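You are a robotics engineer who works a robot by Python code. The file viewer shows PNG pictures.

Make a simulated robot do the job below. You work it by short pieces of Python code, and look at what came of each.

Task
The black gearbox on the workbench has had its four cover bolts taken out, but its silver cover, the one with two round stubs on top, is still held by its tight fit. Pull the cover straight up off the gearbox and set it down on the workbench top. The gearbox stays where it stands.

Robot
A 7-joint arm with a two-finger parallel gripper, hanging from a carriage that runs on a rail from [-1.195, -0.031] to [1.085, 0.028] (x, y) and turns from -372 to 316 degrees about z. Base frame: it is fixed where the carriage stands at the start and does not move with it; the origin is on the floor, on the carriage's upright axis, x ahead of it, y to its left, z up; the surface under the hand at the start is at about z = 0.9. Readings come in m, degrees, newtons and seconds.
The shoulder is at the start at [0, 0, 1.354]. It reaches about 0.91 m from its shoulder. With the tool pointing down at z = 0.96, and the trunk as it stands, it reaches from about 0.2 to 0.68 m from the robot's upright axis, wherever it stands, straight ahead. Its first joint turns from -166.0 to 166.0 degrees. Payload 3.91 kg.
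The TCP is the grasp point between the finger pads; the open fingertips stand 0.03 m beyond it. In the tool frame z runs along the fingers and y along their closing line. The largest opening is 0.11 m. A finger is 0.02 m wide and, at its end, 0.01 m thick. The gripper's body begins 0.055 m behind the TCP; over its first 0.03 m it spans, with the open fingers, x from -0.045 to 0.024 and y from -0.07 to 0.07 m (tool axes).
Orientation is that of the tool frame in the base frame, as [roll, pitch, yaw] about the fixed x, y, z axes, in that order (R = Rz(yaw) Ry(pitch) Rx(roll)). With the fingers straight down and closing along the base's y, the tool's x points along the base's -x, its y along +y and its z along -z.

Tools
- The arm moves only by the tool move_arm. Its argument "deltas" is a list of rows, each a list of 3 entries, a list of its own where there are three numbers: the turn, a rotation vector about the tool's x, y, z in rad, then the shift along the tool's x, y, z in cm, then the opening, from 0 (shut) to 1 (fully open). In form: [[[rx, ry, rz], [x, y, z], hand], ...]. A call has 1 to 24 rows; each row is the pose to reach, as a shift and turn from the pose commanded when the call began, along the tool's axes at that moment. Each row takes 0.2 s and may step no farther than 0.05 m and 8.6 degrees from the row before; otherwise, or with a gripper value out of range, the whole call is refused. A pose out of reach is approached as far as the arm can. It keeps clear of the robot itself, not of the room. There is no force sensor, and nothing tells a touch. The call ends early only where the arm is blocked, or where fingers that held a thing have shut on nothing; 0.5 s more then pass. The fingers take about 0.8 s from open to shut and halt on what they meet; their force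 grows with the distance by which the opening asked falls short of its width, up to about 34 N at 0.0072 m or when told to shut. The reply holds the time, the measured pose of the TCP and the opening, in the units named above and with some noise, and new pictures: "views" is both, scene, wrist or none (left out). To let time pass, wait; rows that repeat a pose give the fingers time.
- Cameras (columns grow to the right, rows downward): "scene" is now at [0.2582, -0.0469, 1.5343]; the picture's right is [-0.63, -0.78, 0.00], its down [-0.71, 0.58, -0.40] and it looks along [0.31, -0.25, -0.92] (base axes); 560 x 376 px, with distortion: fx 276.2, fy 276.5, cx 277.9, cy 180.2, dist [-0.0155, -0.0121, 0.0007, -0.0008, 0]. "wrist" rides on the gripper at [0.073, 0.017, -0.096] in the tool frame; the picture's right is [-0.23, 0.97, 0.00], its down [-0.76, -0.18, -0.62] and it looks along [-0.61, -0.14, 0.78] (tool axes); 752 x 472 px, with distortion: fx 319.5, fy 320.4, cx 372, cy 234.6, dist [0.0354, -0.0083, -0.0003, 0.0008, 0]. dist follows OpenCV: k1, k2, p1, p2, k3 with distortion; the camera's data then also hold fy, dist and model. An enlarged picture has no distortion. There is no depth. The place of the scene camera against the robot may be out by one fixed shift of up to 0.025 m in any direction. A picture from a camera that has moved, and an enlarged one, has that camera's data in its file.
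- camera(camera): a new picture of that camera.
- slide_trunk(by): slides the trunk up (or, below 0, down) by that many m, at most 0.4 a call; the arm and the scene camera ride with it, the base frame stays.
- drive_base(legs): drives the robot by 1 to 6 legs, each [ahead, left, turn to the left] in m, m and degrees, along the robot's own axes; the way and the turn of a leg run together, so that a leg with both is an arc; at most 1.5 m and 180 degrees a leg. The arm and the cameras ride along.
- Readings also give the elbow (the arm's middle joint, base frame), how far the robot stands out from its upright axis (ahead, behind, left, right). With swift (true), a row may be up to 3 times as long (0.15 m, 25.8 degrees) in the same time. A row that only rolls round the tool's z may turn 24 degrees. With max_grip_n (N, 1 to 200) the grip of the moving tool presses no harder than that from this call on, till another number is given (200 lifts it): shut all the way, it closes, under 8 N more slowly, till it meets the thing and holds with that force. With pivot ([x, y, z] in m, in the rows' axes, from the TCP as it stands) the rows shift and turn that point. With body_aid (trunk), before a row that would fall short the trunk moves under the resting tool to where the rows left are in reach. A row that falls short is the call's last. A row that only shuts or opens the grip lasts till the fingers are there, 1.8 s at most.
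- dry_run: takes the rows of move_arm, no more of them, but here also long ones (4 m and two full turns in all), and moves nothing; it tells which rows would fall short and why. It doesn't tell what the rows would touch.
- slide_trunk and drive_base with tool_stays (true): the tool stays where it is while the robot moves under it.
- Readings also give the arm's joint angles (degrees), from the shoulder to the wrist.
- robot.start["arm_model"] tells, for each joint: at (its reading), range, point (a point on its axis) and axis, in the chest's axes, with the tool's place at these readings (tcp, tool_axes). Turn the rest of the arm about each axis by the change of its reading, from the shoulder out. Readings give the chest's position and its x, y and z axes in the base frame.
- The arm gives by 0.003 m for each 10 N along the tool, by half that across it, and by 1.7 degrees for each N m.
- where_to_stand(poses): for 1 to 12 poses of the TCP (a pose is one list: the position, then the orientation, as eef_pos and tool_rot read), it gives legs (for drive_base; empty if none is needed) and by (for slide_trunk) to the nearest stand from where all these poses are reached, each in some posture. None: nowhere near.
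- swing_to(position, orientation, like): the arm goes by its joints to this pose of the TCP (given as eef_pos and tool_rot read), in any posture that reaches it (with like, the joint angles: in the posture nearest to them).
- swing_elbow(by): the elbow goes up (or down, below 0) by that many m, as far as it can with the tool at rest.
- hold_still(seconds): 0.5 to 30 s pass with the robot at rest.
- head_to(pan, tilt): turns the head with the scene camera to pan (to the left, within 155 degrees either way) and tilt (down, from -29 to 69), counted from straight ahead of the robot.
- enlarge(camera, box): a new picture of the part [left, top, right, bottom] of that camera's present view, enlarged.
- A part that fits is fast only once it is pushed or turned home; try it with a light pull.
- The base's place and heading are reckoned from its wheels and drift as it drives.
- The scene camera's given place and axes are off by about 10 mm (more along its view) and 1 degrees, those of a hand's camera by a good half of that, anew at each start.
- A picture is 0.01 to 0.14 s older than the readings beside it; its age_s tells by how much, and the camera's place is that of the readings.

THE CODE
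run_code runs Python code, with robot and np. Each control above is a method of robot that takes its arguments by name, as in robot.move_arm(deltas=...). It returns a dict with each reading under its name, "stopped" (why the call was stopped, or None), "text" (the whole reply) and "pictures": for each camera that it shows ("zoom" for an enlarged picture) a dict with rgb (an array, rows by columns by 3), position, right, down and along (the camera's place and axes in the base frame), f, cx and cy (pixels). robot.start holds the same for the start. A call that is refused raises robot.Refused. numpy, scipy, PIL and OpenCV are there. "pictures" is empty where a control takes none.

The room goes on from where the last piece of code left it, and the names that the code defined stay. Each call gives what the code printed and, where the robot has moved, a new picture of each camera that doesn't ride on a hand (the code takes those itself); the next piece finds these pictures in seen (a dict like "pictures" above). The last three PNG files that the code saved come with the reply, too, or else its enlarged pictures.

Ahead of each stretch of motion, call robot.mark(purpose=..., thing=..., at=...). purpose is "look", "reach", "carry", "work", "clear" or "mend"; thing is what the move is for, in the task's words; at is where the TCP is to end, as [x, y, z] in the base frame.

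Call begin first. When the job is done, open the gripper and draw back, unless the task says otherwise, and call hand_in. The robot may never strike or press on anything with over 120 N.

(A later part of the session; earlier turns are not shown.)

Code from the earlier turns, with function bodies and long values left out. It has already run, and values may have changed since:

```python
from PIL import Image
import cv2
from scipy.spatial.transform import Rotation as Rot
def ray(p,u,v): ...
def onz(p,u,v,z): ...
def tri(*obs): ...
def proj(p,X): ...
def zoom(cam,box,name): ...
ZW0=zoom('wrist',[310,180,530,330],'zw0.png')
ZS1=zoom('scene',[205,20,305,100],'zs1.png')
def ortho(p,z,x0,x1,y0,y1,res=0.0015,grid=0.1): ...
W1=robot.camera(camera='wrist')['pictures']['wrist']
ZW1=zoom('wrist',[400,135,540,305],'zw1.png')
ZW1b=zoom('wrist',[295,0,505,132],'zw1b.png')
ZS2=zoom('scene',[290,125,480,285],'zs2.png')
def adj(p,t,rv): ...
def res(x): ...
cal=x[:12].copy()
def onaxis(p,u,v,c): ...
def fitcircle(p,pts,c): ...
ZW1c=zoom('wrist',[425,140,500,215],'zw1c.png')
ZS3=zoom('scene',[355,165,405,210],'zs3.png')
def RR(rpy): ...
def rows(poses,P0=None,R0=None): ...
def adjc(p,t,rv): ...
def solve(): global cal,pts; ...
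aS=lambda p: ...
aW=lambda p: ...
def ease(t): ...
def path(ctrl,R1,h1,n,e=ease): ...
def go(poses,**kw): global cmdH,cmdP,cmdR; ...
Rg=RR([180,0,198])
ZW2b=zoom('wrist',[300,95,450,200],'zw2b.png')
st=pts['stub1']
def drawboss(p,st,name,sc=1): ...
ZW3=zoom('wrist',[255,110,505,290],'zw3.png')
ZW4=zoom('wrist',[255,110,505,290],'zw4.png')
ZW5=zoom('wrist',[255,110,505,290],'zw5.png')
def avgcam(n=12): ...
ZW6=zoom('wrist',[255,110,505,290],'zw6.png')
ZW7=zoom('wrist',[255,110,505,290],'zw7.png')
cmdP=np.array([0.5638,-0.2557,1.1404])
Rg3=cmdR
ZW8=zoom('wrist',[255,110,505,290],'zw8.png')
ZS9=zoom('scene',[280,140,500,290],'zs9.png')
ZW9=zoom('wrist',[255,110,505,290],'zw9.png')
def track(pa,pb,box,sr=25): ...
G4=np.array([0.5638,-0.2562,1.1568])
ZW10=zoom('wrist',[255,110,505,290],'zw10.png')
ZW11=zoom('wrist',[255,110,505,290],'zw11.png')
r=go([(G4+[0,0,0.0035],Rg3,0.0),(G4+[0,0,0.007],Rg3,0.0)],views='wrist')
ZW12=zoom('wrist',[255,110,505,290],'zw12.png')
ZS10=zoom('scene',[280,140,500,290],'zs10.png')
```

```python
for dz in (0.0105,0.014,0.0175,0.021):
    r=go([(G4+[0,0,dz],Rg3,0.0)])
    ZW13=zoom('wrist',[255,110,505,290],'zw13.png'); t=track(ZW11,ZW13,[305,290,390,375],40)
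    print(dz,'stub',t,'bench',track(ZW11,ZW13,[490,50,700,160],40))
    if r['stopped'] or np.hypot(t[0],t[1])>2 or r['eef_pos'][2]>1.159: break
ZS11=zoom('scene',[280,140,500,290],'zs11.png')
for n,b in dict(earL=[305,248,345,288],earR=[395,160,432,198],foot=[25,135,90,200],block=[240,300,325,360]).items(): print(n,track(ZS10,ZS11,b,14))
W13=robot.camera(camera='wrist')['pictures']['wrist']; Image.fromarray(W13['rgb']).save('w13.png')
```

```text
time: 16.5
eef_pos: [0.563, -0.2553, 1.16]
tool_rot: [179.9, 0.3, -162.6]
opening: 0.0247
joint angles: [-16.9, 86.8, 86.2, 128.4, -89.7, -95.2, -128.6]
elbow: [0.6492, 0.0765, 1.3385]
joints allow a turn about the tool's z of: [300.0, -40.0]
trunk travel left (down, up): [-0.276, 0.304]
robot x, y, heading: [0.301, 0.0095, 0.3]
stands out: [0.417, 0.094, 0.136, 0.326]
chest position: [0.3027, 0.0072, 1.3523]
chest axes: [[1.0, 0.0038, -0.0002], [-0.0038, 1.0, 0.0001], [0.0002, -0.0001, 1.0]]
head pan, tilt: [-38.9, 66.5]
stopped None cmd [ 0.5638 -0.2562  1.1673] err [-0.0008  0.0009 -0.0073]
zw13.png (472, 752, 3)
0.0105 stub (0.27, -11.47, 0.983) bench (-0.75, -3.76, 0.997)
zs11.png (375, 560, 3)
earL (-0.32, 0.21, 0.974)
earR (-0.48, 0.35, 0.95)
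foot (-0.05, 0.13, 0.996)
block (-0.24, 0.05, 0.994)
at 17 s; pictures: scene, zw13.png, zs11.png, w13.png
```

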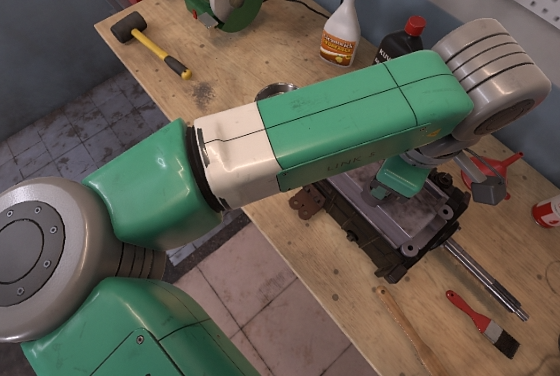

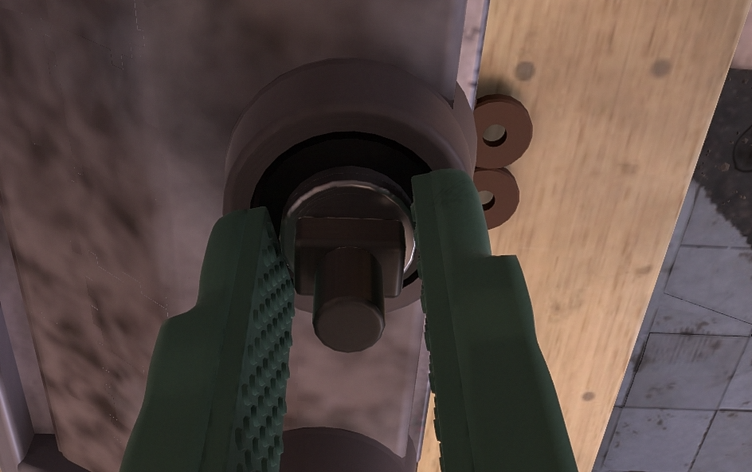

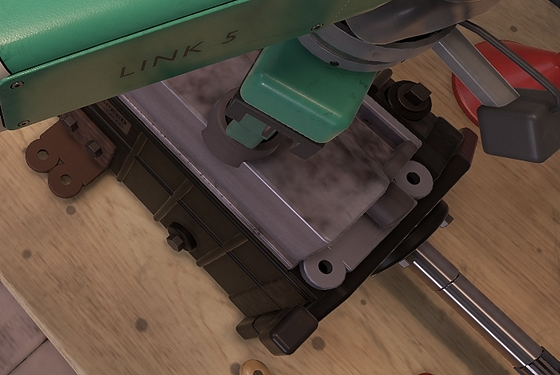

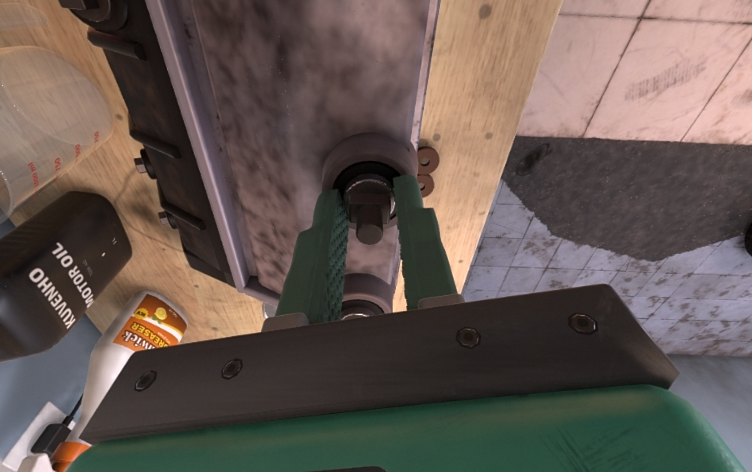

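```python
def bright(im,g=0.55,k=1.3): return (np.clip(im.astype(float)/255*k,0,1)**g*255).astype('u1')
def crop(p,box,sc,name,g=0.55):
    l,t,r_,b=box; Image.fromarray(bright(p['rgb'][t:b,l:r_],g)).resize((int((r_-l)*sc),int((b-t)*sc)),Image.BICUBIC).save(name)
crop(ZS1,[60,50,420,375],3,'a.png')
crop(ZW1,[0,270,440,472],2.6,'b.png')
crop(ZS2,[40,0,500,375],2.6,'c.png')
E=aS(ZS1)
print('gb far right',tri((E,396,80),(aW(W13),185,268),(aW(W1),332,267)))
for z_ in (1.055,1.06,1.0675): print(z_,'gb far left',onz(E,82,212,z_),'ear hole',onz(E,116,197,z_),'ear far',onz(E,97,187,z_),onz(E,108,178,z_),'flange',onz(E,111,236,z_))
```

```text
gb far right (array([ 0.7124, -0.4215,  1.0365]), [0.002, 0.0017, 0.0009])
1.055 gb far left [ 0.7214 -0.225   1.055 ] ear hole [ 0.7189 -0.2439  1.055 ] ear far [ 0.7306 -0.2402  1.055 ] [ 0.7321 -0.248   1.055 ] flange [ 0.6991 -0.2275  1.055 ]
1.06 gb far left [ 0.7165 -0.2231  1.06  ] ear hole [ 0.714  -0.2418  1.06  ] ear far [ 0.7255 -0.2381  1.06  ] [ 0.727  -0.2458  1.06  ] flange [ 0.6944 -0.2256  1.06  ]
1.0675 gb far left [ 0.709  -0.2202  1.0675] ear hole [ 0.7065 -0.2386  1.0675] ear far [ 0.7179 -0.235   1.0675] [ 0.7194 -0.2425  1.0675] flange [ 0.6873 -0.2226  1.0675]
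at 17 s; pictures: a.png, b.png, c.png
```

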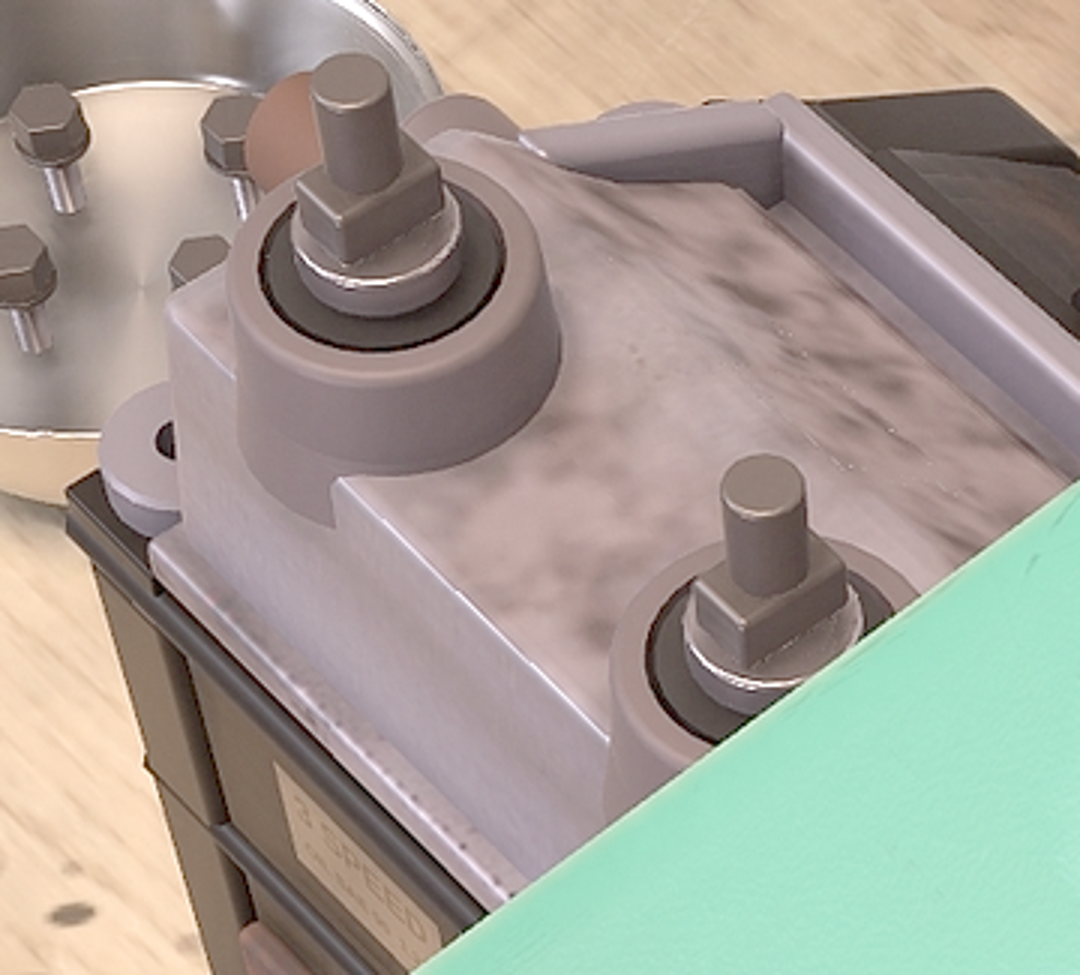

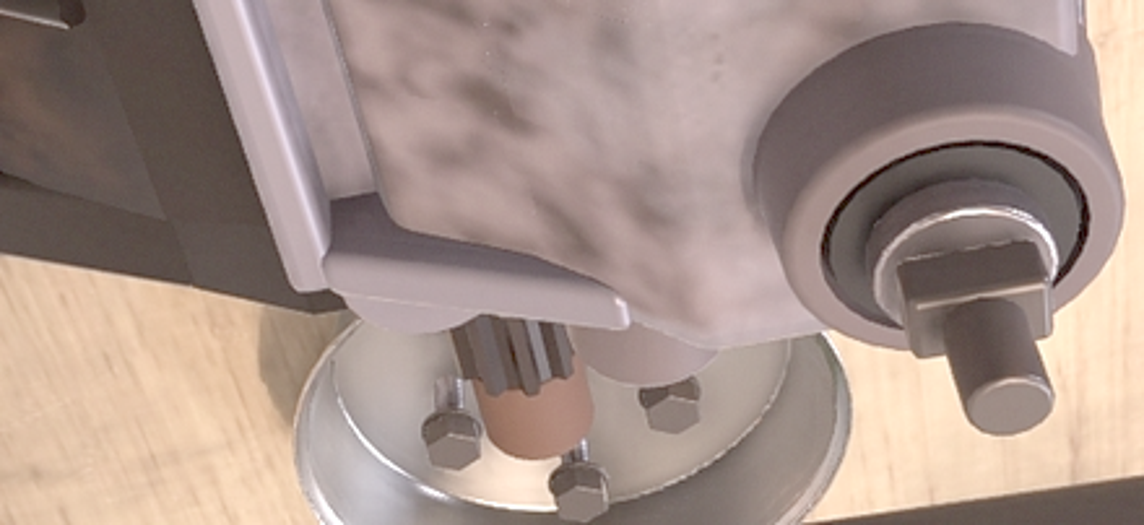

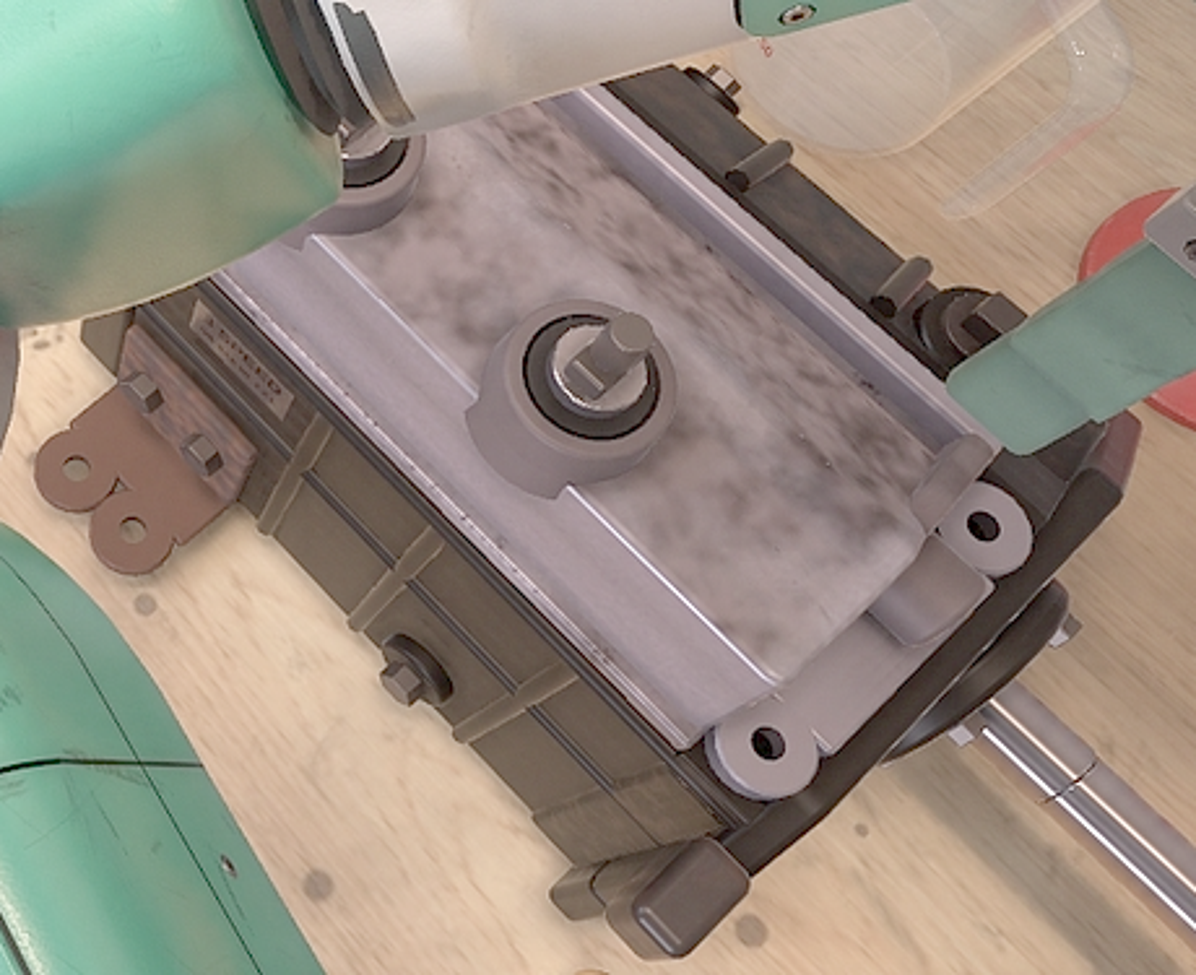

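```python
ty=Rg3.apply([0,1,0])
def status(ref,name,box=[310,285,390,360]):
    Z=zoom('wrist',[255,110,505,290],name); t=track(ref,Z,box,40)
    print('stub',t,'bench',track(ref,Z,[490,50,700,160],40))
    ZS=zoom('scene',[280,140,500,290],'s_'+name)
    print({n:track(ZS10,ZS,b,14) for n,b in dict(earL=[305,248,345,288],earR=[395,160,432,198],foot=[25,135,90,200],block=[240,300,325,360],bench=[60,260,180,350]).items()})
    return Z,t
base=G4+[0,0,0.0105]
robot.mark(purpose='work',thing='silver cover',at=base.tolist())
r=go([(base-0.0025*ty,Rg3,0.0),(base-0.005*ty+[0,0,0.0005],Rg3,0.0)])
ZW14,t=status(ZW13,'zw14.png')
```

```text
time: 17.3
eef_pos: [0.5631, -0.2557, 1.1605]
tool_rot: [179.2, 0.1, -162.6]
opening: 0.0243
joint angles: [-16.2, 86.9, 86.1, 127.7, -90.2, -95.7, -128.5]
elbow: [0.652, 0.0732, 1.3365]
joints allow a turn about the tool's z of: [300.0, -40.0]
trunk travel left (down, up): [-0.276, 0.304]
robot x, y, heading: [0.3009, 0.0095, 0.3]
stands out: [0.417, 0.094, 0.133, 0.328]
chest position: [0.3012, 0.0087, 1.3535]
chest axes: [[1.0, 0.0039, -0.0007], [-0.0039, 1.0, 0.0015], [0.0007, -0.0014, 1.0]]
head pan, tilt: [-38.9, 66.6]
stopped None cmd [ 0.5653 -0.261   1.1678] err [-0.0022  0.0053 -0.0073]
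zw14.png (472, 752, 3)
stub (2.08, -2.61, 0.99) bench (-7.03, -0.03, 0.993)
s_zw14.png (375, 560, 3)
{'earL': (0.89, -2.08, 0.987), 'earR': (0.84, -1.91, 0.983), 'foot': (1.01, -1.7, 0.989), 'block': (0.82, -2.16, 0.993), 'bench': (0.84, -1.81, 0.982)}
at 17 s; pictures: scene, zw14.png, s_zw14.png
```

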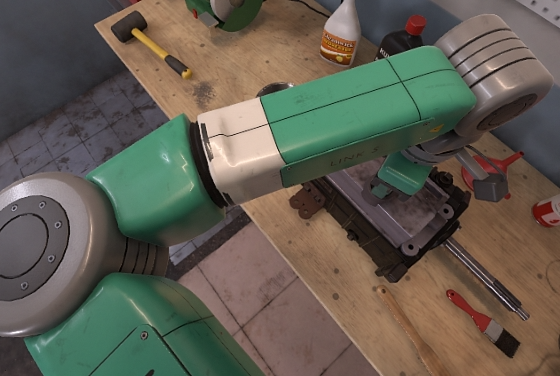

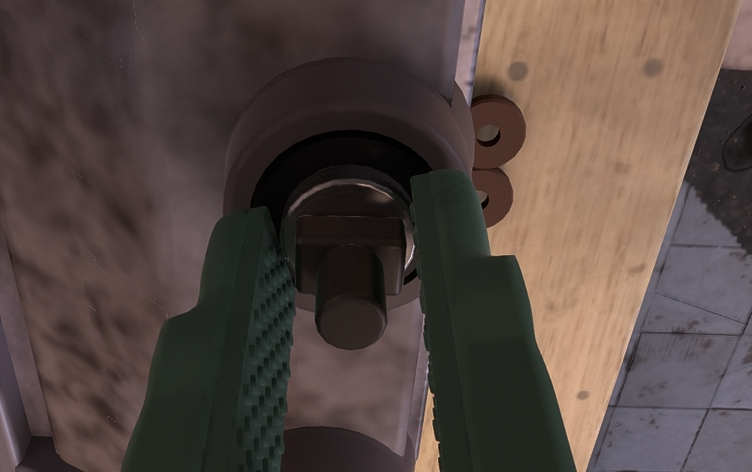

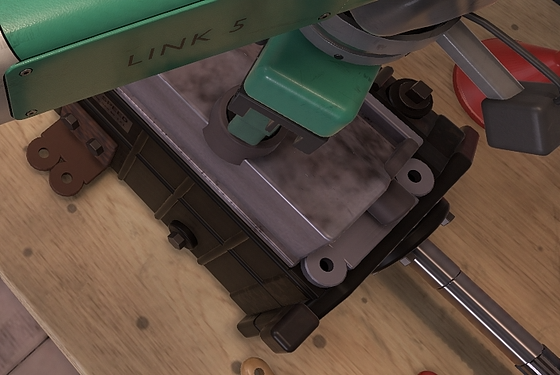

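```python
A=aW(ZW1c); B=aW(ZW2b); C=aS(ZS3)
print('flat top corner near-right',tri((A,329,312),(B,296,302)))
print('flat top corner near-left',tri((A,476,278),(B,445,305),(C,302,197)))
print('flat bottom near-right',tri((A,318,271),(B,301,265)))
print('flat bottom near-left',tri((A,460,242),(B,440,268),(C,294,214)))
Z=zoom('wrist',[310,160,430,250],'a.png'); crop(Z,[0,0,752,472],1.3,'a.png')
crop(ZW1b,[0,0,752,400],1.5,'b.png')
```

```text
flat top corner near-right (array([ 0.5615, -0.2651,  1.1378]), [0.0002, 0.0002])
flat top corner near-left (array([ 0.5586, -0.248 ,  1.1415]), [0.0005, 0.0003, 0.0004])
flat bottom near-right (array([ 0.5605, -0.2647,  1.1295]), [0.0003, 0.0003])
flat bottom near-left (array([ 0.5574, -0.2482,  1.1344]), [0.0004, 0.0001, 0.0005])
a.png (472, 752, 3)
at 17 s; pictures: a.png, b.png
```

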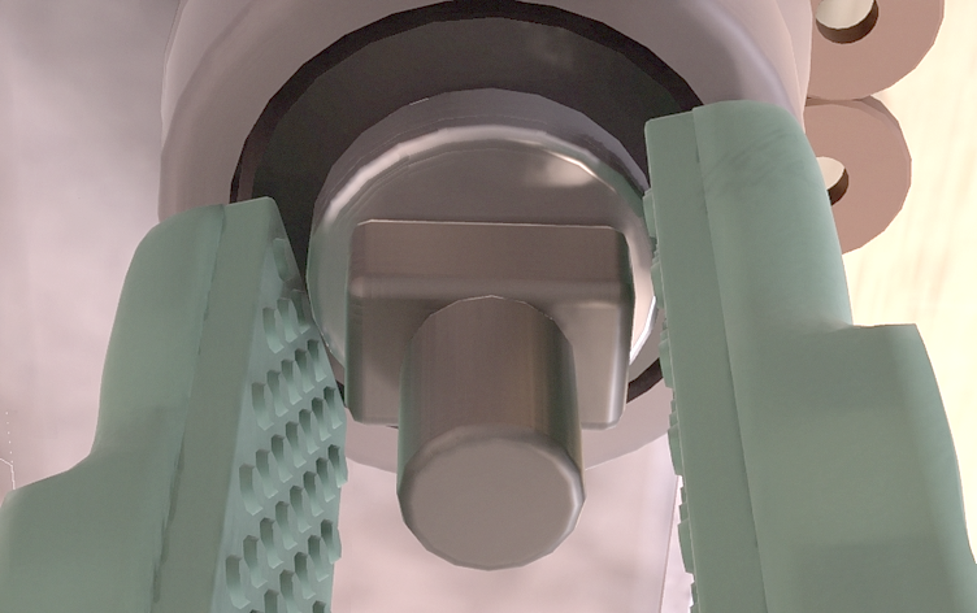

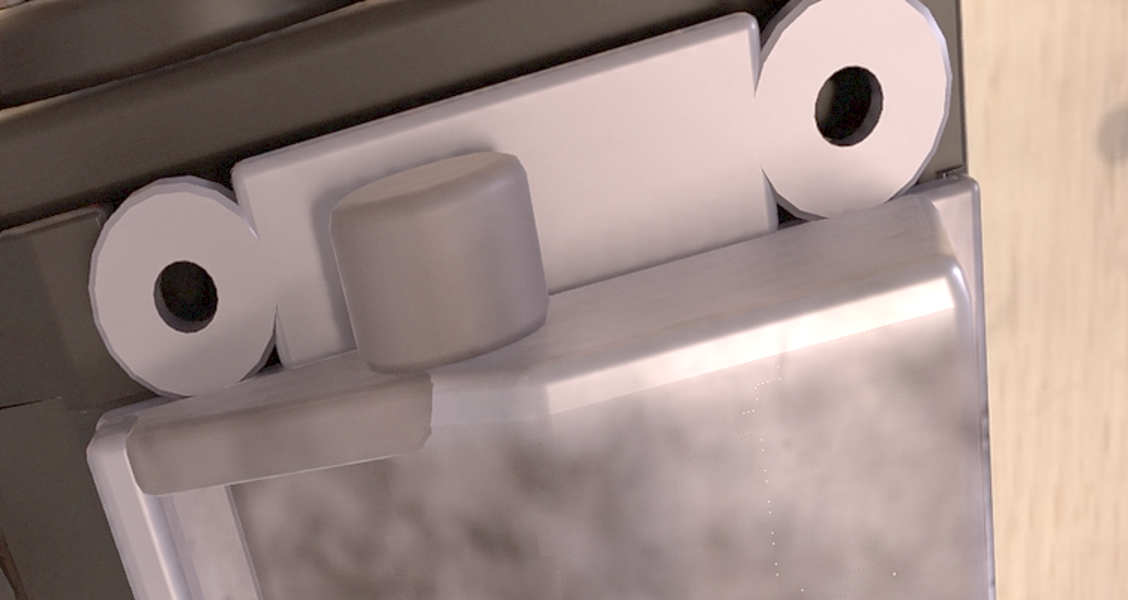

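```python
G5=np.array([0.5638,-0.2562,1.1728])
robot.mark(purpose='mend',thing='silver cover',at=G5.tolist())
r=go([(base-[0,0,0.002],Rg3,0.3),(base+[0,0,0.002],Rg3,0.3),(G5,Rg3,0.3),(G5,Rg3,0.3),(G5,Rg3,0.0)])
ZW15=zoom('wrist',[255,110,505,290],'zw15.png')
if r['stopped'] is None and r['opening']<0.015:
    robot.mark(purpose='work',thing='silver cover',at=(G5+[0,0,0.03]).tolist())
    r=go([(G5+[0,0,0.0035],Rg3,0.0),(G5+[0,0,0.007],Rg3,0.0),(G5+[0,0,0.0095],Rg3,0.0)])
    ZW16,t=status(ZW15,'zw16.png',[325,255,365,310])
```

```text
time: 18.8
eef_pos: [0.5634, -0.2564, 1.1733]
tool_rot: [179.8, 0.0, -162.3]
opening: 0.0211
joint angles: [-16.8, 87.4, 84.5, 128.3, -91.4, -96.1, -128.9]
elbow: [0.6538, 0.0743, 1.3384]
joints allow a turn about the tool's z of: [300.0, -40.0]
trunk travel left (down, up): [-0.276, 0.304]
robot x, y, heading: [0.3009, 0.0095, 0.3]
stands out: [0.417, 0.094, 0.136, 0.326]
chest position: [0.3009, 0.0075, 1.3541]
chest axes: [[1.0, 0.0038, 0.0], [-0.0038, 1.0, 0.0], [0.0, 0.0, 1.0]]
head pan, tilt: [-38.9, 66.6]
stopped None cmd [ 0.5638 -0.2562  1.1728] err [-0.0004 -0.0002  0.0005]
zw15.png (472, 752, 3)
at 19 s; pictures: scene, zw15.png
```

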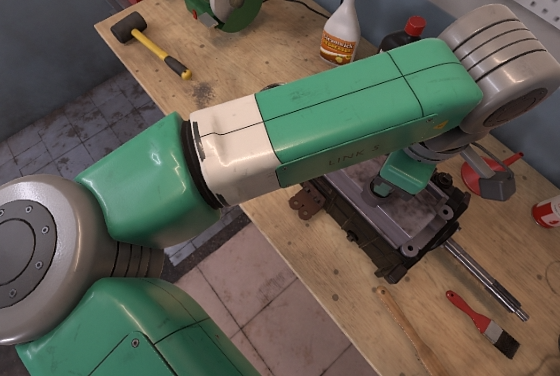

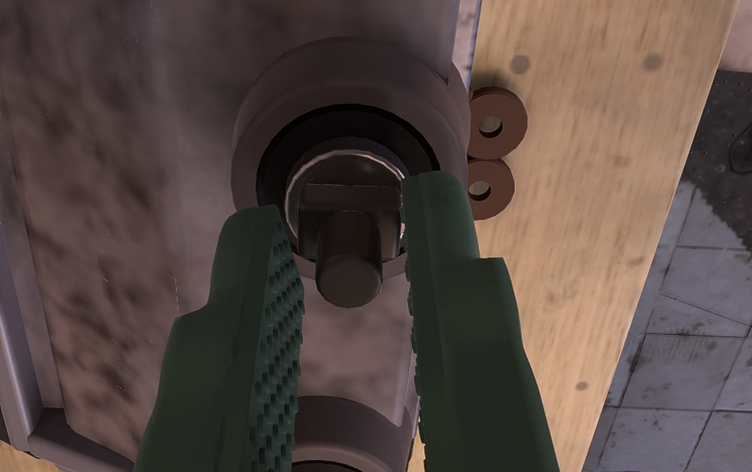

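```python
Zt=zoom('wrist',[255,110,505,290],'zw15b.png')
print(track(ZW15,Zt,[410,165,510,280],40))
Z=zoom('wrist',[320,150,420,230],'a.png'); crop(Z,[0,0,752,472],1.3,'a.png')
Zs=zoom('scene',[360,168,405,205],'b.png'); crop(Zs,[0,0,560,375],1.6,'b.png')
print(onaxis(aW(Zt),349,283,st))
```

```text
zw15b.png (472, 752, 3)
(-0.01, 0.0, 1.0)
a.png (472, 752, 3)
b.png (375, 560, 3)
[ 0.5637 -0.2564  1.1574]
at 19 s; pictures: zw15b.png, a.png, b.png
```

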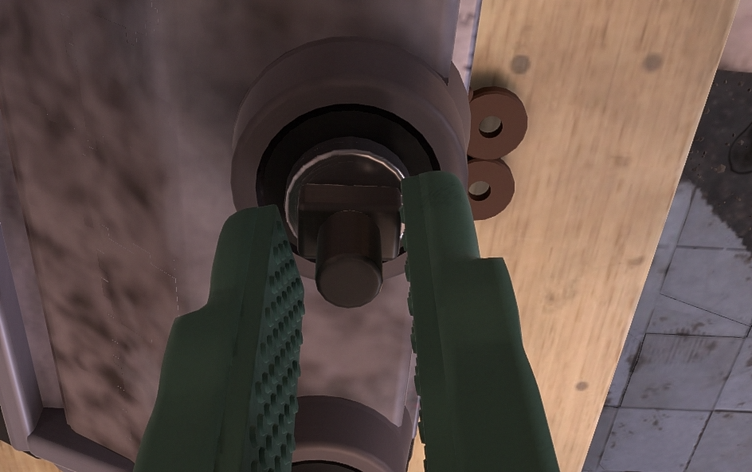

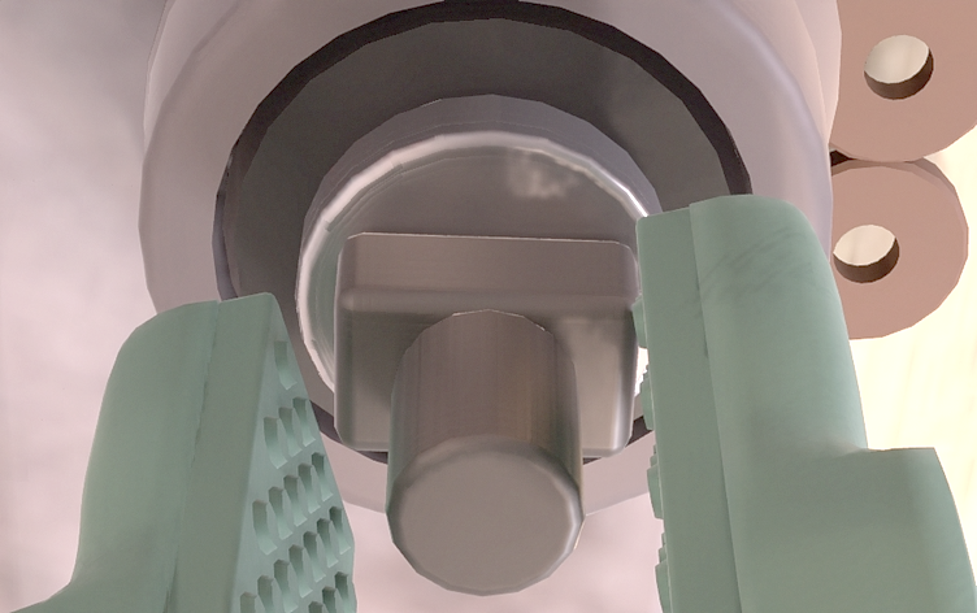

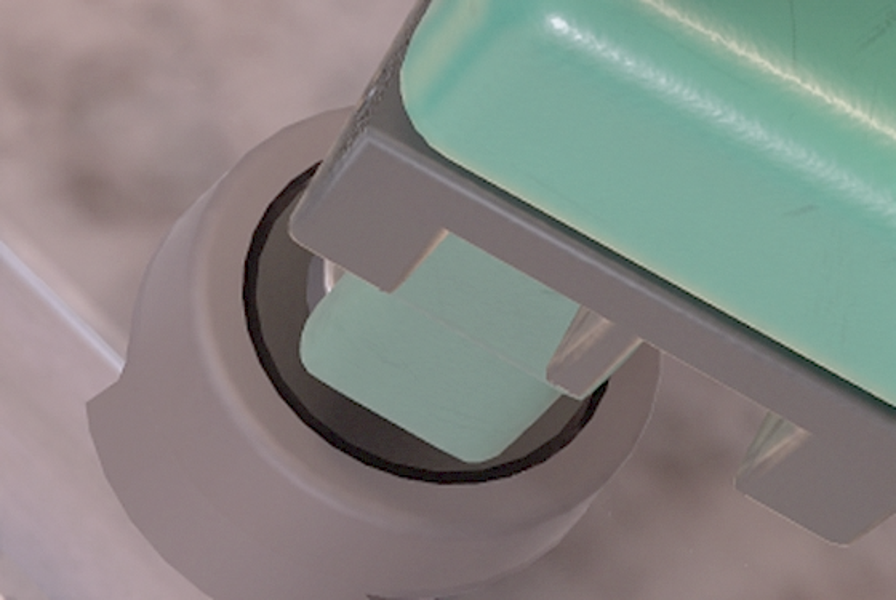

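```python
G6=G5+[0,0,0.0025]
robot.mark(purpose='mend',thing='silver cover',at=G6.tolist())
r=go([(G6,Rg3,0.24),(G6,Rg3,0.24),(G6,Rg3,0.0)])
ZW15=zoom('wrist',[255,110,505,290],'zw15.png')
if r['stopped'] is None and r['opening']<0.015:
    robot.mark(purpose='work',thing='silver cover',at=(G6+[0,0,0.03]).tolist())
    r=go([(G6+[0,0,0.0035],Rg3,0.0),(G6+[0,0,0.007],Rg3,0.0),(G6+[0,0,0.009],Rg3,0.0)])
    ZW16,t=status(ZW15,'zw16.png',[335,245,370,305])
```

```text
time: 19.9
eef_pos: [0.5643, -0.2566, 1.1758]
tool_rot: [179.9, 0.0, -162.2]
opening: 0.0112
joint angles: [-16.8, 87.5, 84.0, 128.3, -91.8, -96.3, -129.1]
elbow: [0.6525, 0.0761, 1.3438]
joints allow a turn about the tool's z of: [300.0, -40.0]
trunk travel left (down, up): [-0.276, 0.304]
robot x, y, heading: [0.3009, 0.0095, 0.3]
stands out: [0.416, 0.094, 0.136, 0.326]
chest position: [0.3009, 0.0075, 1.3541]
chest axes: [[1.0, 0.0038, 0.0], [-0.0038, 1.0, 0.0], [0.0, 0.0, 1.0]]
head pan, tilt: [-38.9, 66.6]
stopped None cmd [ 0.5638 -0.2562  1.1753] err [ 0.0005 -0.0004  0.0005]
zw15.png (472, 752, 3)
time: 20.8
eef_pos: [0.5632, -0.257, 1.1773]
tool_rot: [179.9, 0.0, -162.3]
opening: 0.0112
joint angles: [-16.7, 87.6, 83.7, 128.2, -92.0, -96.5, -129.0]
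elbow: [0.648, 0.0735, 1.3462]
joints allow a turn about the tool's z of: [300.0, -40.0]
trunk travel left (down, up): [-0.276, 0.304]
robot x, y, heading: [0.301, 0.0095, 0.3]
stands out: [0.416, 0.094, 0.136, 0.326]
chest position: [0.3007, 0.0077, 1.3539]
chest axes: [[1.0, 0.0038, -0.0003], [-0.0038, 1.0, 0.0002], [0.0003, -0.0002, 1.0]]
head pan, tilt: [-38.9, 66.5]
stopped None cmd [ 0.5638 -0.2562  1.1843] err [-0.0006 -0.0008 -0.007 ]
zw16.png (472, 752, 3)
stub (-0.02, -5.2, 0.994) bench (-0.85, -1.7, 0.995)
s_zw16.png (375, 560, 3)
{'earL': (-0.11, -0.01, 0.992), 'earR': (-0.14, 0.05, 0.987), 'foot': (-0.01, -0.01, 0.999), 'block': (-0.13, -0.09, 0.997), 'bench': (0.01, -0.03, 0.99)}
at 21 s; pictures: scene, zw15.png, zw16.png, s_zw16.png
```

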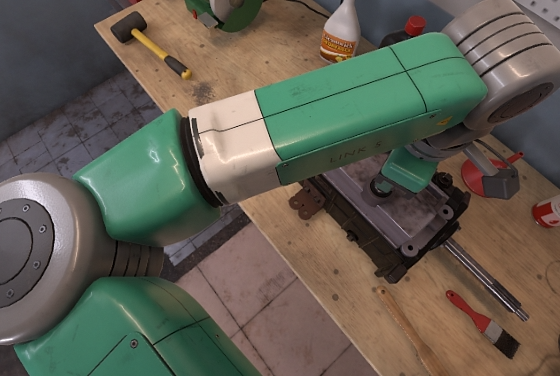

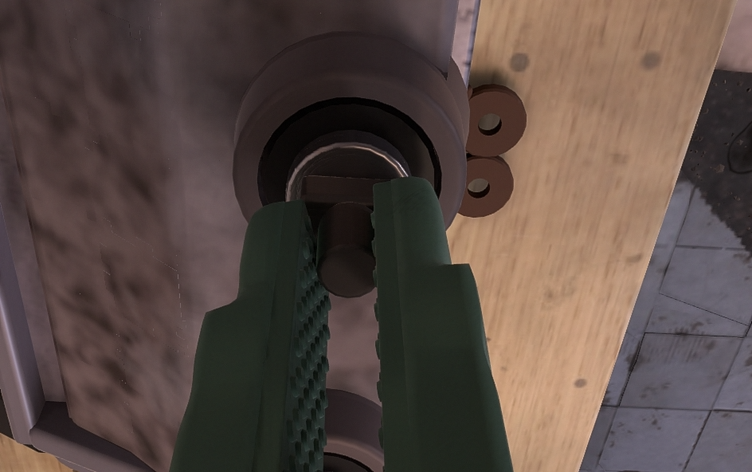

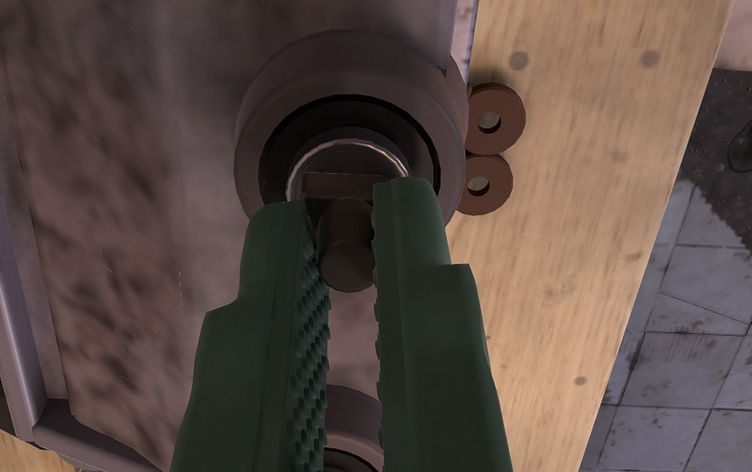

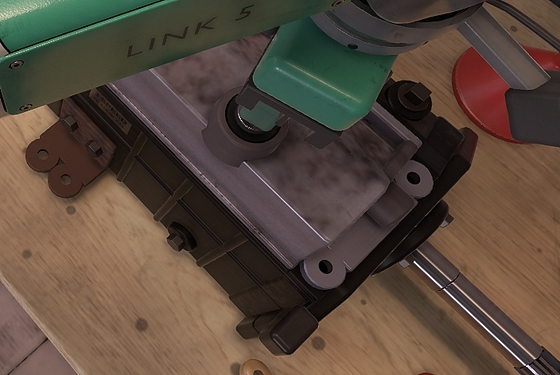

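```python
piv=np.array([0,0,0.025]); C0=cmdP+Rg3.apply(piv)
def cant(deg,dz=0):
    R=Rg3*Rot.from_rotvec([np.radians(deg),0,0]); return (C0+[0,0,dz]-R.apply(piv),R,0.0)
print(cant(3)[1].apply([0,0,-1]))
r=go([cant(1.5),cant(3)])
ZW17,t=status(ZW16,'zw17.png',[335,240,370,300])
```

```text
[-0.0171  0.0531  0.9984]
time: 21.7
eef_pos: [0.563, -0.2568, 1.1783]
tool_rot: [-177.5, 0.1, -162.1]
opening: 0.0113
joint angles: [-18.3, 87.8, 83.6, 130.0, -90.7, -94.4, -129.2]
elbow: [0.6539, 0.0876, 1.3455]
joints allow a turn about the tool's z of: [300.0, -40.0]
trunk travel left (down, up): [-0.276, 0.304]
robot x, y, heading: [0.3009, 0.0095, 0.3]
stands out: [0.414, 0.094, 0.146, 0.322]
chest position: [0.302, 0.0061, 1.3524]
chest axes: [[1.0, 0.0037, -0.0004], [-0.0037, 1.0, -0.0001], [0.0004, 0.0001, 1.0]]
head pan, tilt: [-38.9, 66.6]
stopped None cmd [ 0.5634 -0.255   1.1843] err [-0.0004 -0.0018 -0.006 ]
zw17.png (472, 752, 3)
stub (-0.17, -1.15, 0.991) bench (26.64, -0.48, 0.935)
s_zw17.png (375, 560, 3)
{'earL': (-0.25, 0.07, 0.982), 'earR': (-0.13, -0.02, 0.987), 'foot': (-0.37, -0.06, 0.989), 'block': (-0.28, 0.03, 0.993), 'bench': (-0.41, 0.42, 0.961)}
at 22 s; pictures: scene, zw17.png, s_zw17.png
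```

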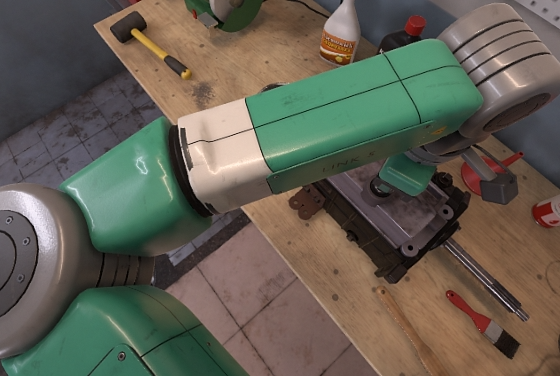

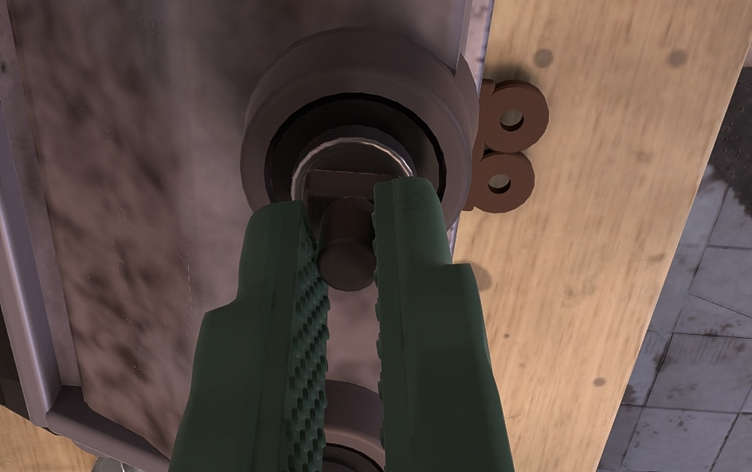

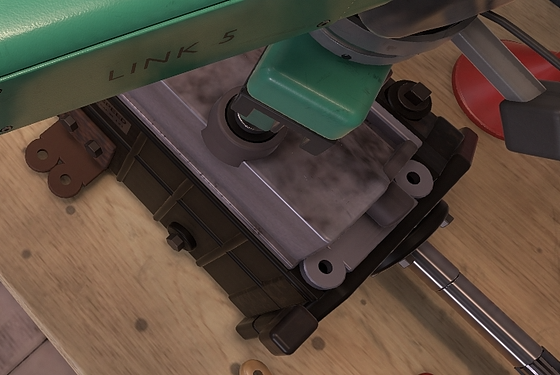

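```python
crop(ZW0,[270,280,610,420],3.5,'a.png')
crop(ZW1b,[150,20,450,300],3,'b.png')
crop(ZS2,[300,160,480,330],5.5,'c.png')
```

```text
at 22 s; pictures: a.png, b.png, c.png
```

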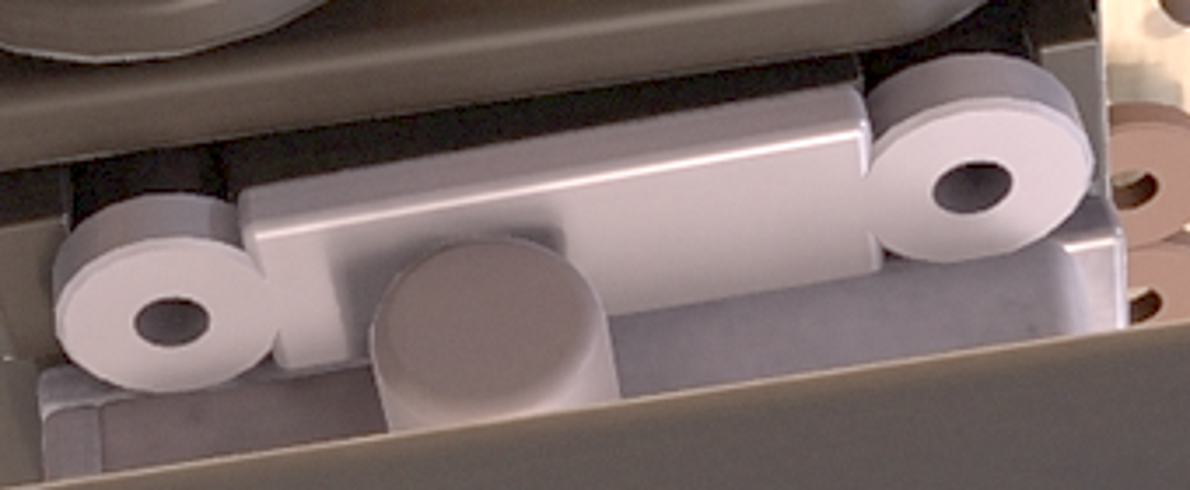

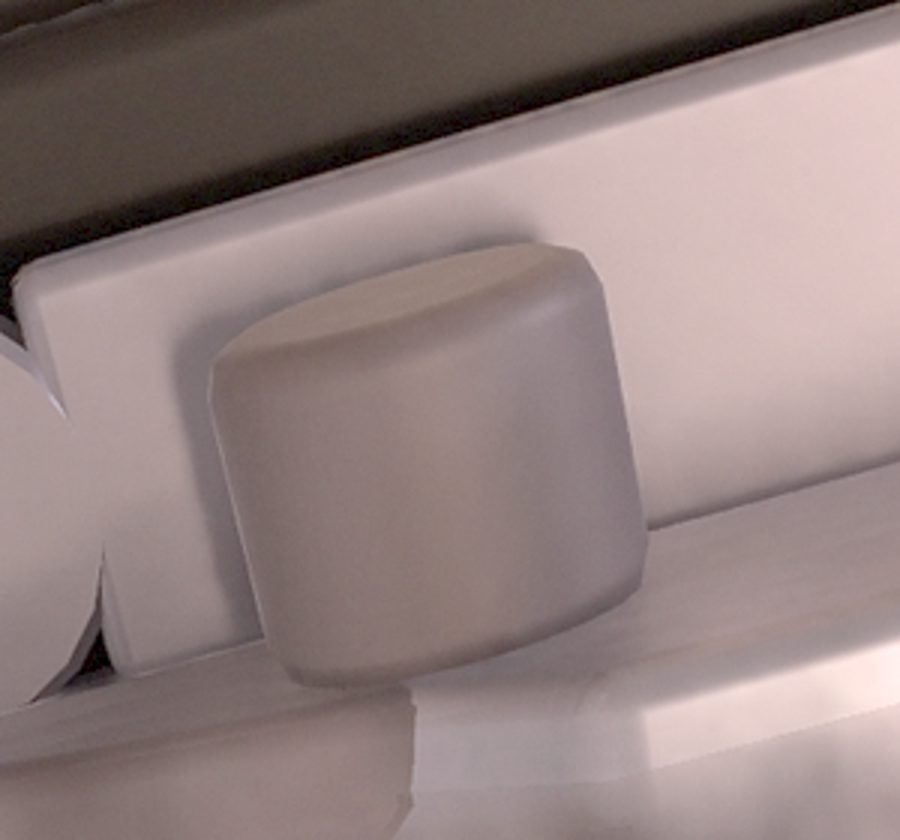

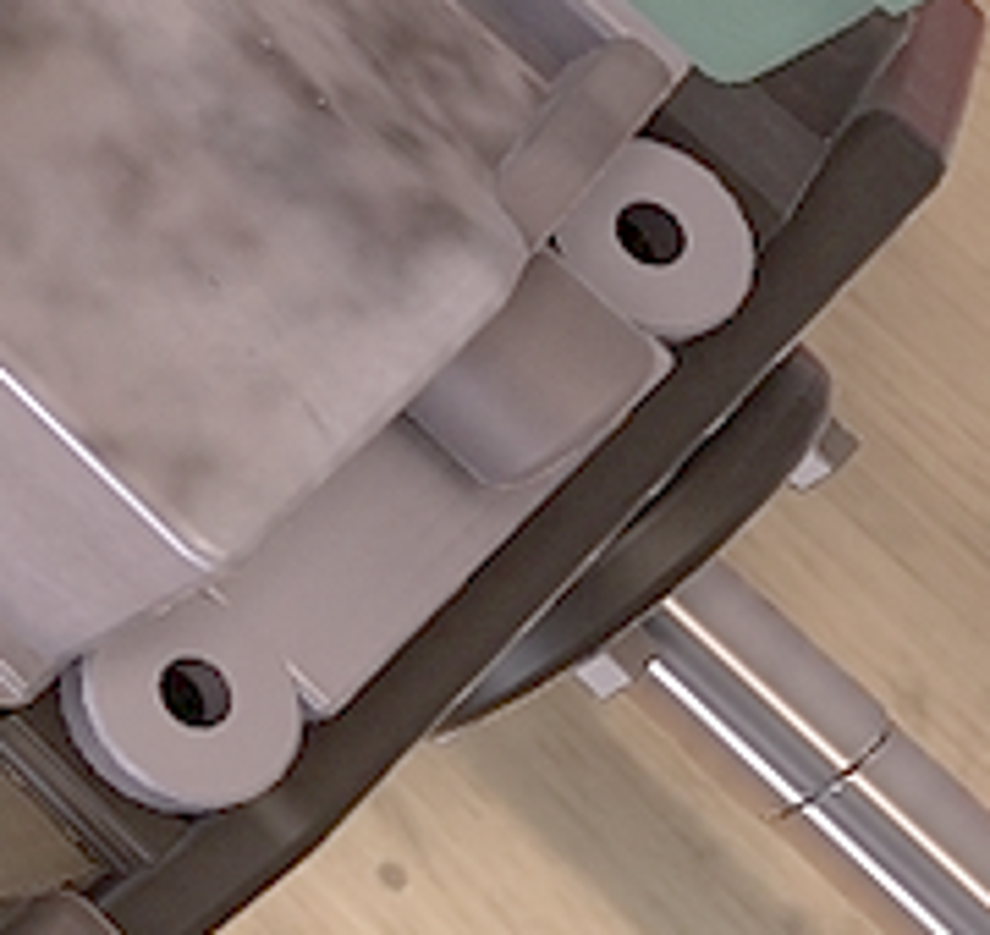

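```python
A0=aW(ZW0); A0['position']=A0['position']+cal[12:15]; A1=aW(ZW1b); B2=aS(ZS2)
a_=lambda u,v:(270+u/3.5,280+v/3.5); b_=lambda u,v:(150+u/3,20+v/3); c_=lambda u,v:(300+u/5.5,160+v/5.5)
print('tab top front L',tri((A0,*a_(862,124)),(A1,501,15),(B2,*c_(325,712))))
print('tab top front R',tri((A0,*a_(250,236)),(A1,*b_(28,295))))
print('tab top back R',tri((A0,*a_(283,366)),(A1,*b_(120,670))))
print('tab top back L',tri((A0,*a_(878,268)),(A1,517,152),(B2,*c_(205,592))))
print('plug face centre',tri((A0,*a_(487,322)),(A1,*b_(402,300))))
print('plug face L/R',tri((A0,*a_(590,305)),(A1,*b_(572,250))),tri((A0,*a_(385,340)),(A1,*b_(228,346))))
def onx(p,u,v,x):
    o,d=ray(p,u,v); return o+d*(x-o[0])/d[0]
print('tab bottom front',onx(A0,*a_(550,137),0.448),'top',onx(A0,*a_(550,178),0.448))
def line_xz(*o):
    A=[];b=[]
    for p,u,v in o:
        c,d=ray(p,u,v); n=np.array([d[2],-d[0]]); A.append(n); b.append(n@c[[0,2]])
    return np.linalg.lstsq(np.array(A),np.array(b),rcond=None)[0]
print('plate back edge',line_xz((A0,*a_(500,100)),(A1,*b_(450,115))))
crop(ZW0,[40,200,700,460],1.9,'a.png',0.42)
crop(W1,[200,0,500,140],4,'b.png',0.42)
Z=zoom('scene',[385,195,475,280],'c.png'); ZSf=Z; crop(Z,[0,0,560,375],2,'c.png',0.42)
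```

```text
tab top front L (array([ 0.447 , -0.2589,  1.0665]), [0.0004, 0.0003, 0.0003])
tab top front R (array([ 0.4494, -0.3324,  1.0673]), [0.0005, 0.0005])
tab top back R (array([ 0.4742, -0.3322,  1.0675]), [0.0003, 0.0003])
tab top back L (array([ 0.4698, -0.2581,  1.0697]), [0.001, 0.0021, 0.0023])
plug face centre (array([ 0.4537, -0.3062,  1.0822]), [0.0005, 0.0005])
plug face L/R (array([ 0.4534, -0.2942,  1.0822]), [0.0003, 0.0003]) (array([ 0.4537, -0.3183,  1.0826]), [0.0005, 0.0005])
tab bottom front [ 0.448  -0.2952  1.0602] top [ 0.448  -0.2962  1.0667]
plate back edge [0.4466 1.0543]
c.png (375, 560, 3)
at 22 s; pictures: a.png, b.png, c.png
```

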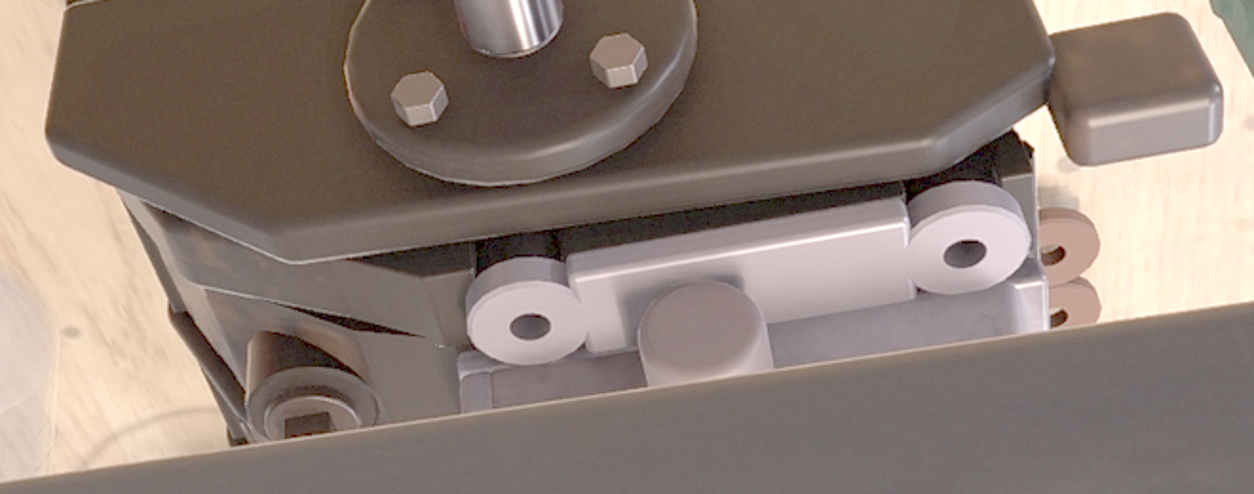

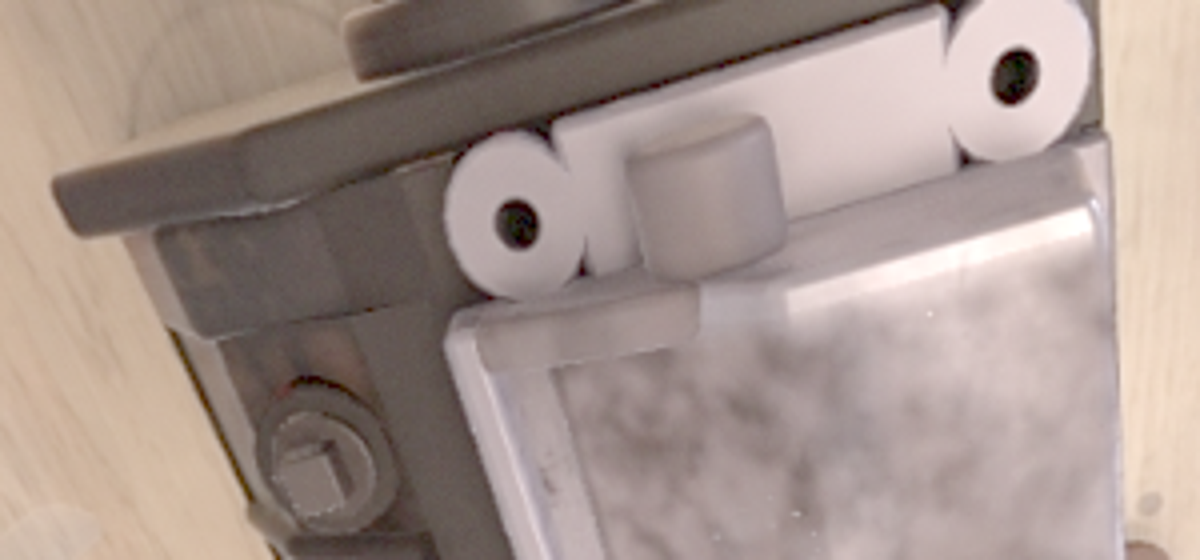

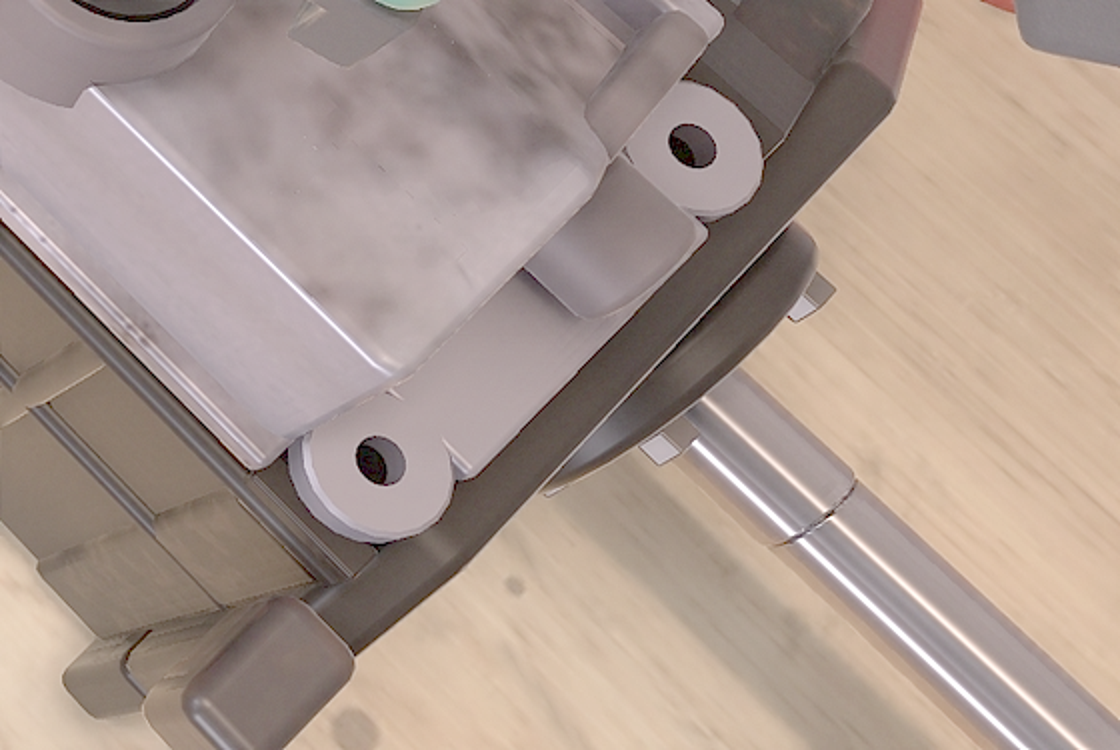

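```python
cy=np.radians(1.6); ex=np.array([np.cos(cy),np.sin(cy),0]); ey=np.array([-np.sin(cy),np.cos(cy),0]); ez=np.array([0,0,1.])
R0c=RR([180,0,181.6])
plugF=np.array([0.4536,-0.3062,1.0823])
# plug radius from silhouettes
for p,uv in((A1,b_(235,510)),(A1,b_(625,410)),(A0,a_(378,390)),(A0,a_(612,360)),(B2,c_(440,448)),(B2,c_(605,297))):
    o,d=ray(p,*uv); n=np.cross(d,ex); n/=np.linalg.norm(n); print('r',(plugF-o)@n)
def plugpose(th,delta,xo=0.007,side=0.0):
    R=Rot.from_rotvec(ex*np.radians(th))*R0c; d=R.apply([0,0,1]); c=R.apply([0,1,0])*np.sign(th)
    return plugF+xo*ex-(0.03-delta)*d+side*c,R
for th in (33,-33):
    Pp,Rp=plugpose(th,0.003); Pa,_=plugpose(th,-0.035); print(th,Pp,Rp.apply([0,0,1]))
    d=robot.dry_run(deltas=rows([(cmdP+[0,0,0.02],Rg3,.3),(Pa+[0,0,0.04],Rp,.35),(Pa,Rp,.35),(Pp,Rp,.35),(Pp+[0,0,0.03],Rp,.35)]))
    print(d['text'])
```

```text
r -0.013779793319475805
r 0.013819095849383047
r -0.01483147629836019
r 0.013000732615245454
r 0.014366236590115829
r -0.014174333067479505
33 [ 0.461  -0.3207  1.1049] [-0.0152  0.5444 -0.8387]
every row is in reach
-33 [ 0.4602 -0.2913  1.1049] [ 0.0152 -0.5444 -0.8387]
would fall short: row 2, 3, 4, 5 (row 2: joint 4 at its end (1 is at the shoulder); short by 0.036 m and 12.0 degrees; the last pose is in reach with the trunk moved by 0.1 m; with body_aid the robot looks for a place from which the rows are in reach)
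at 22 s; pictures: scene
```

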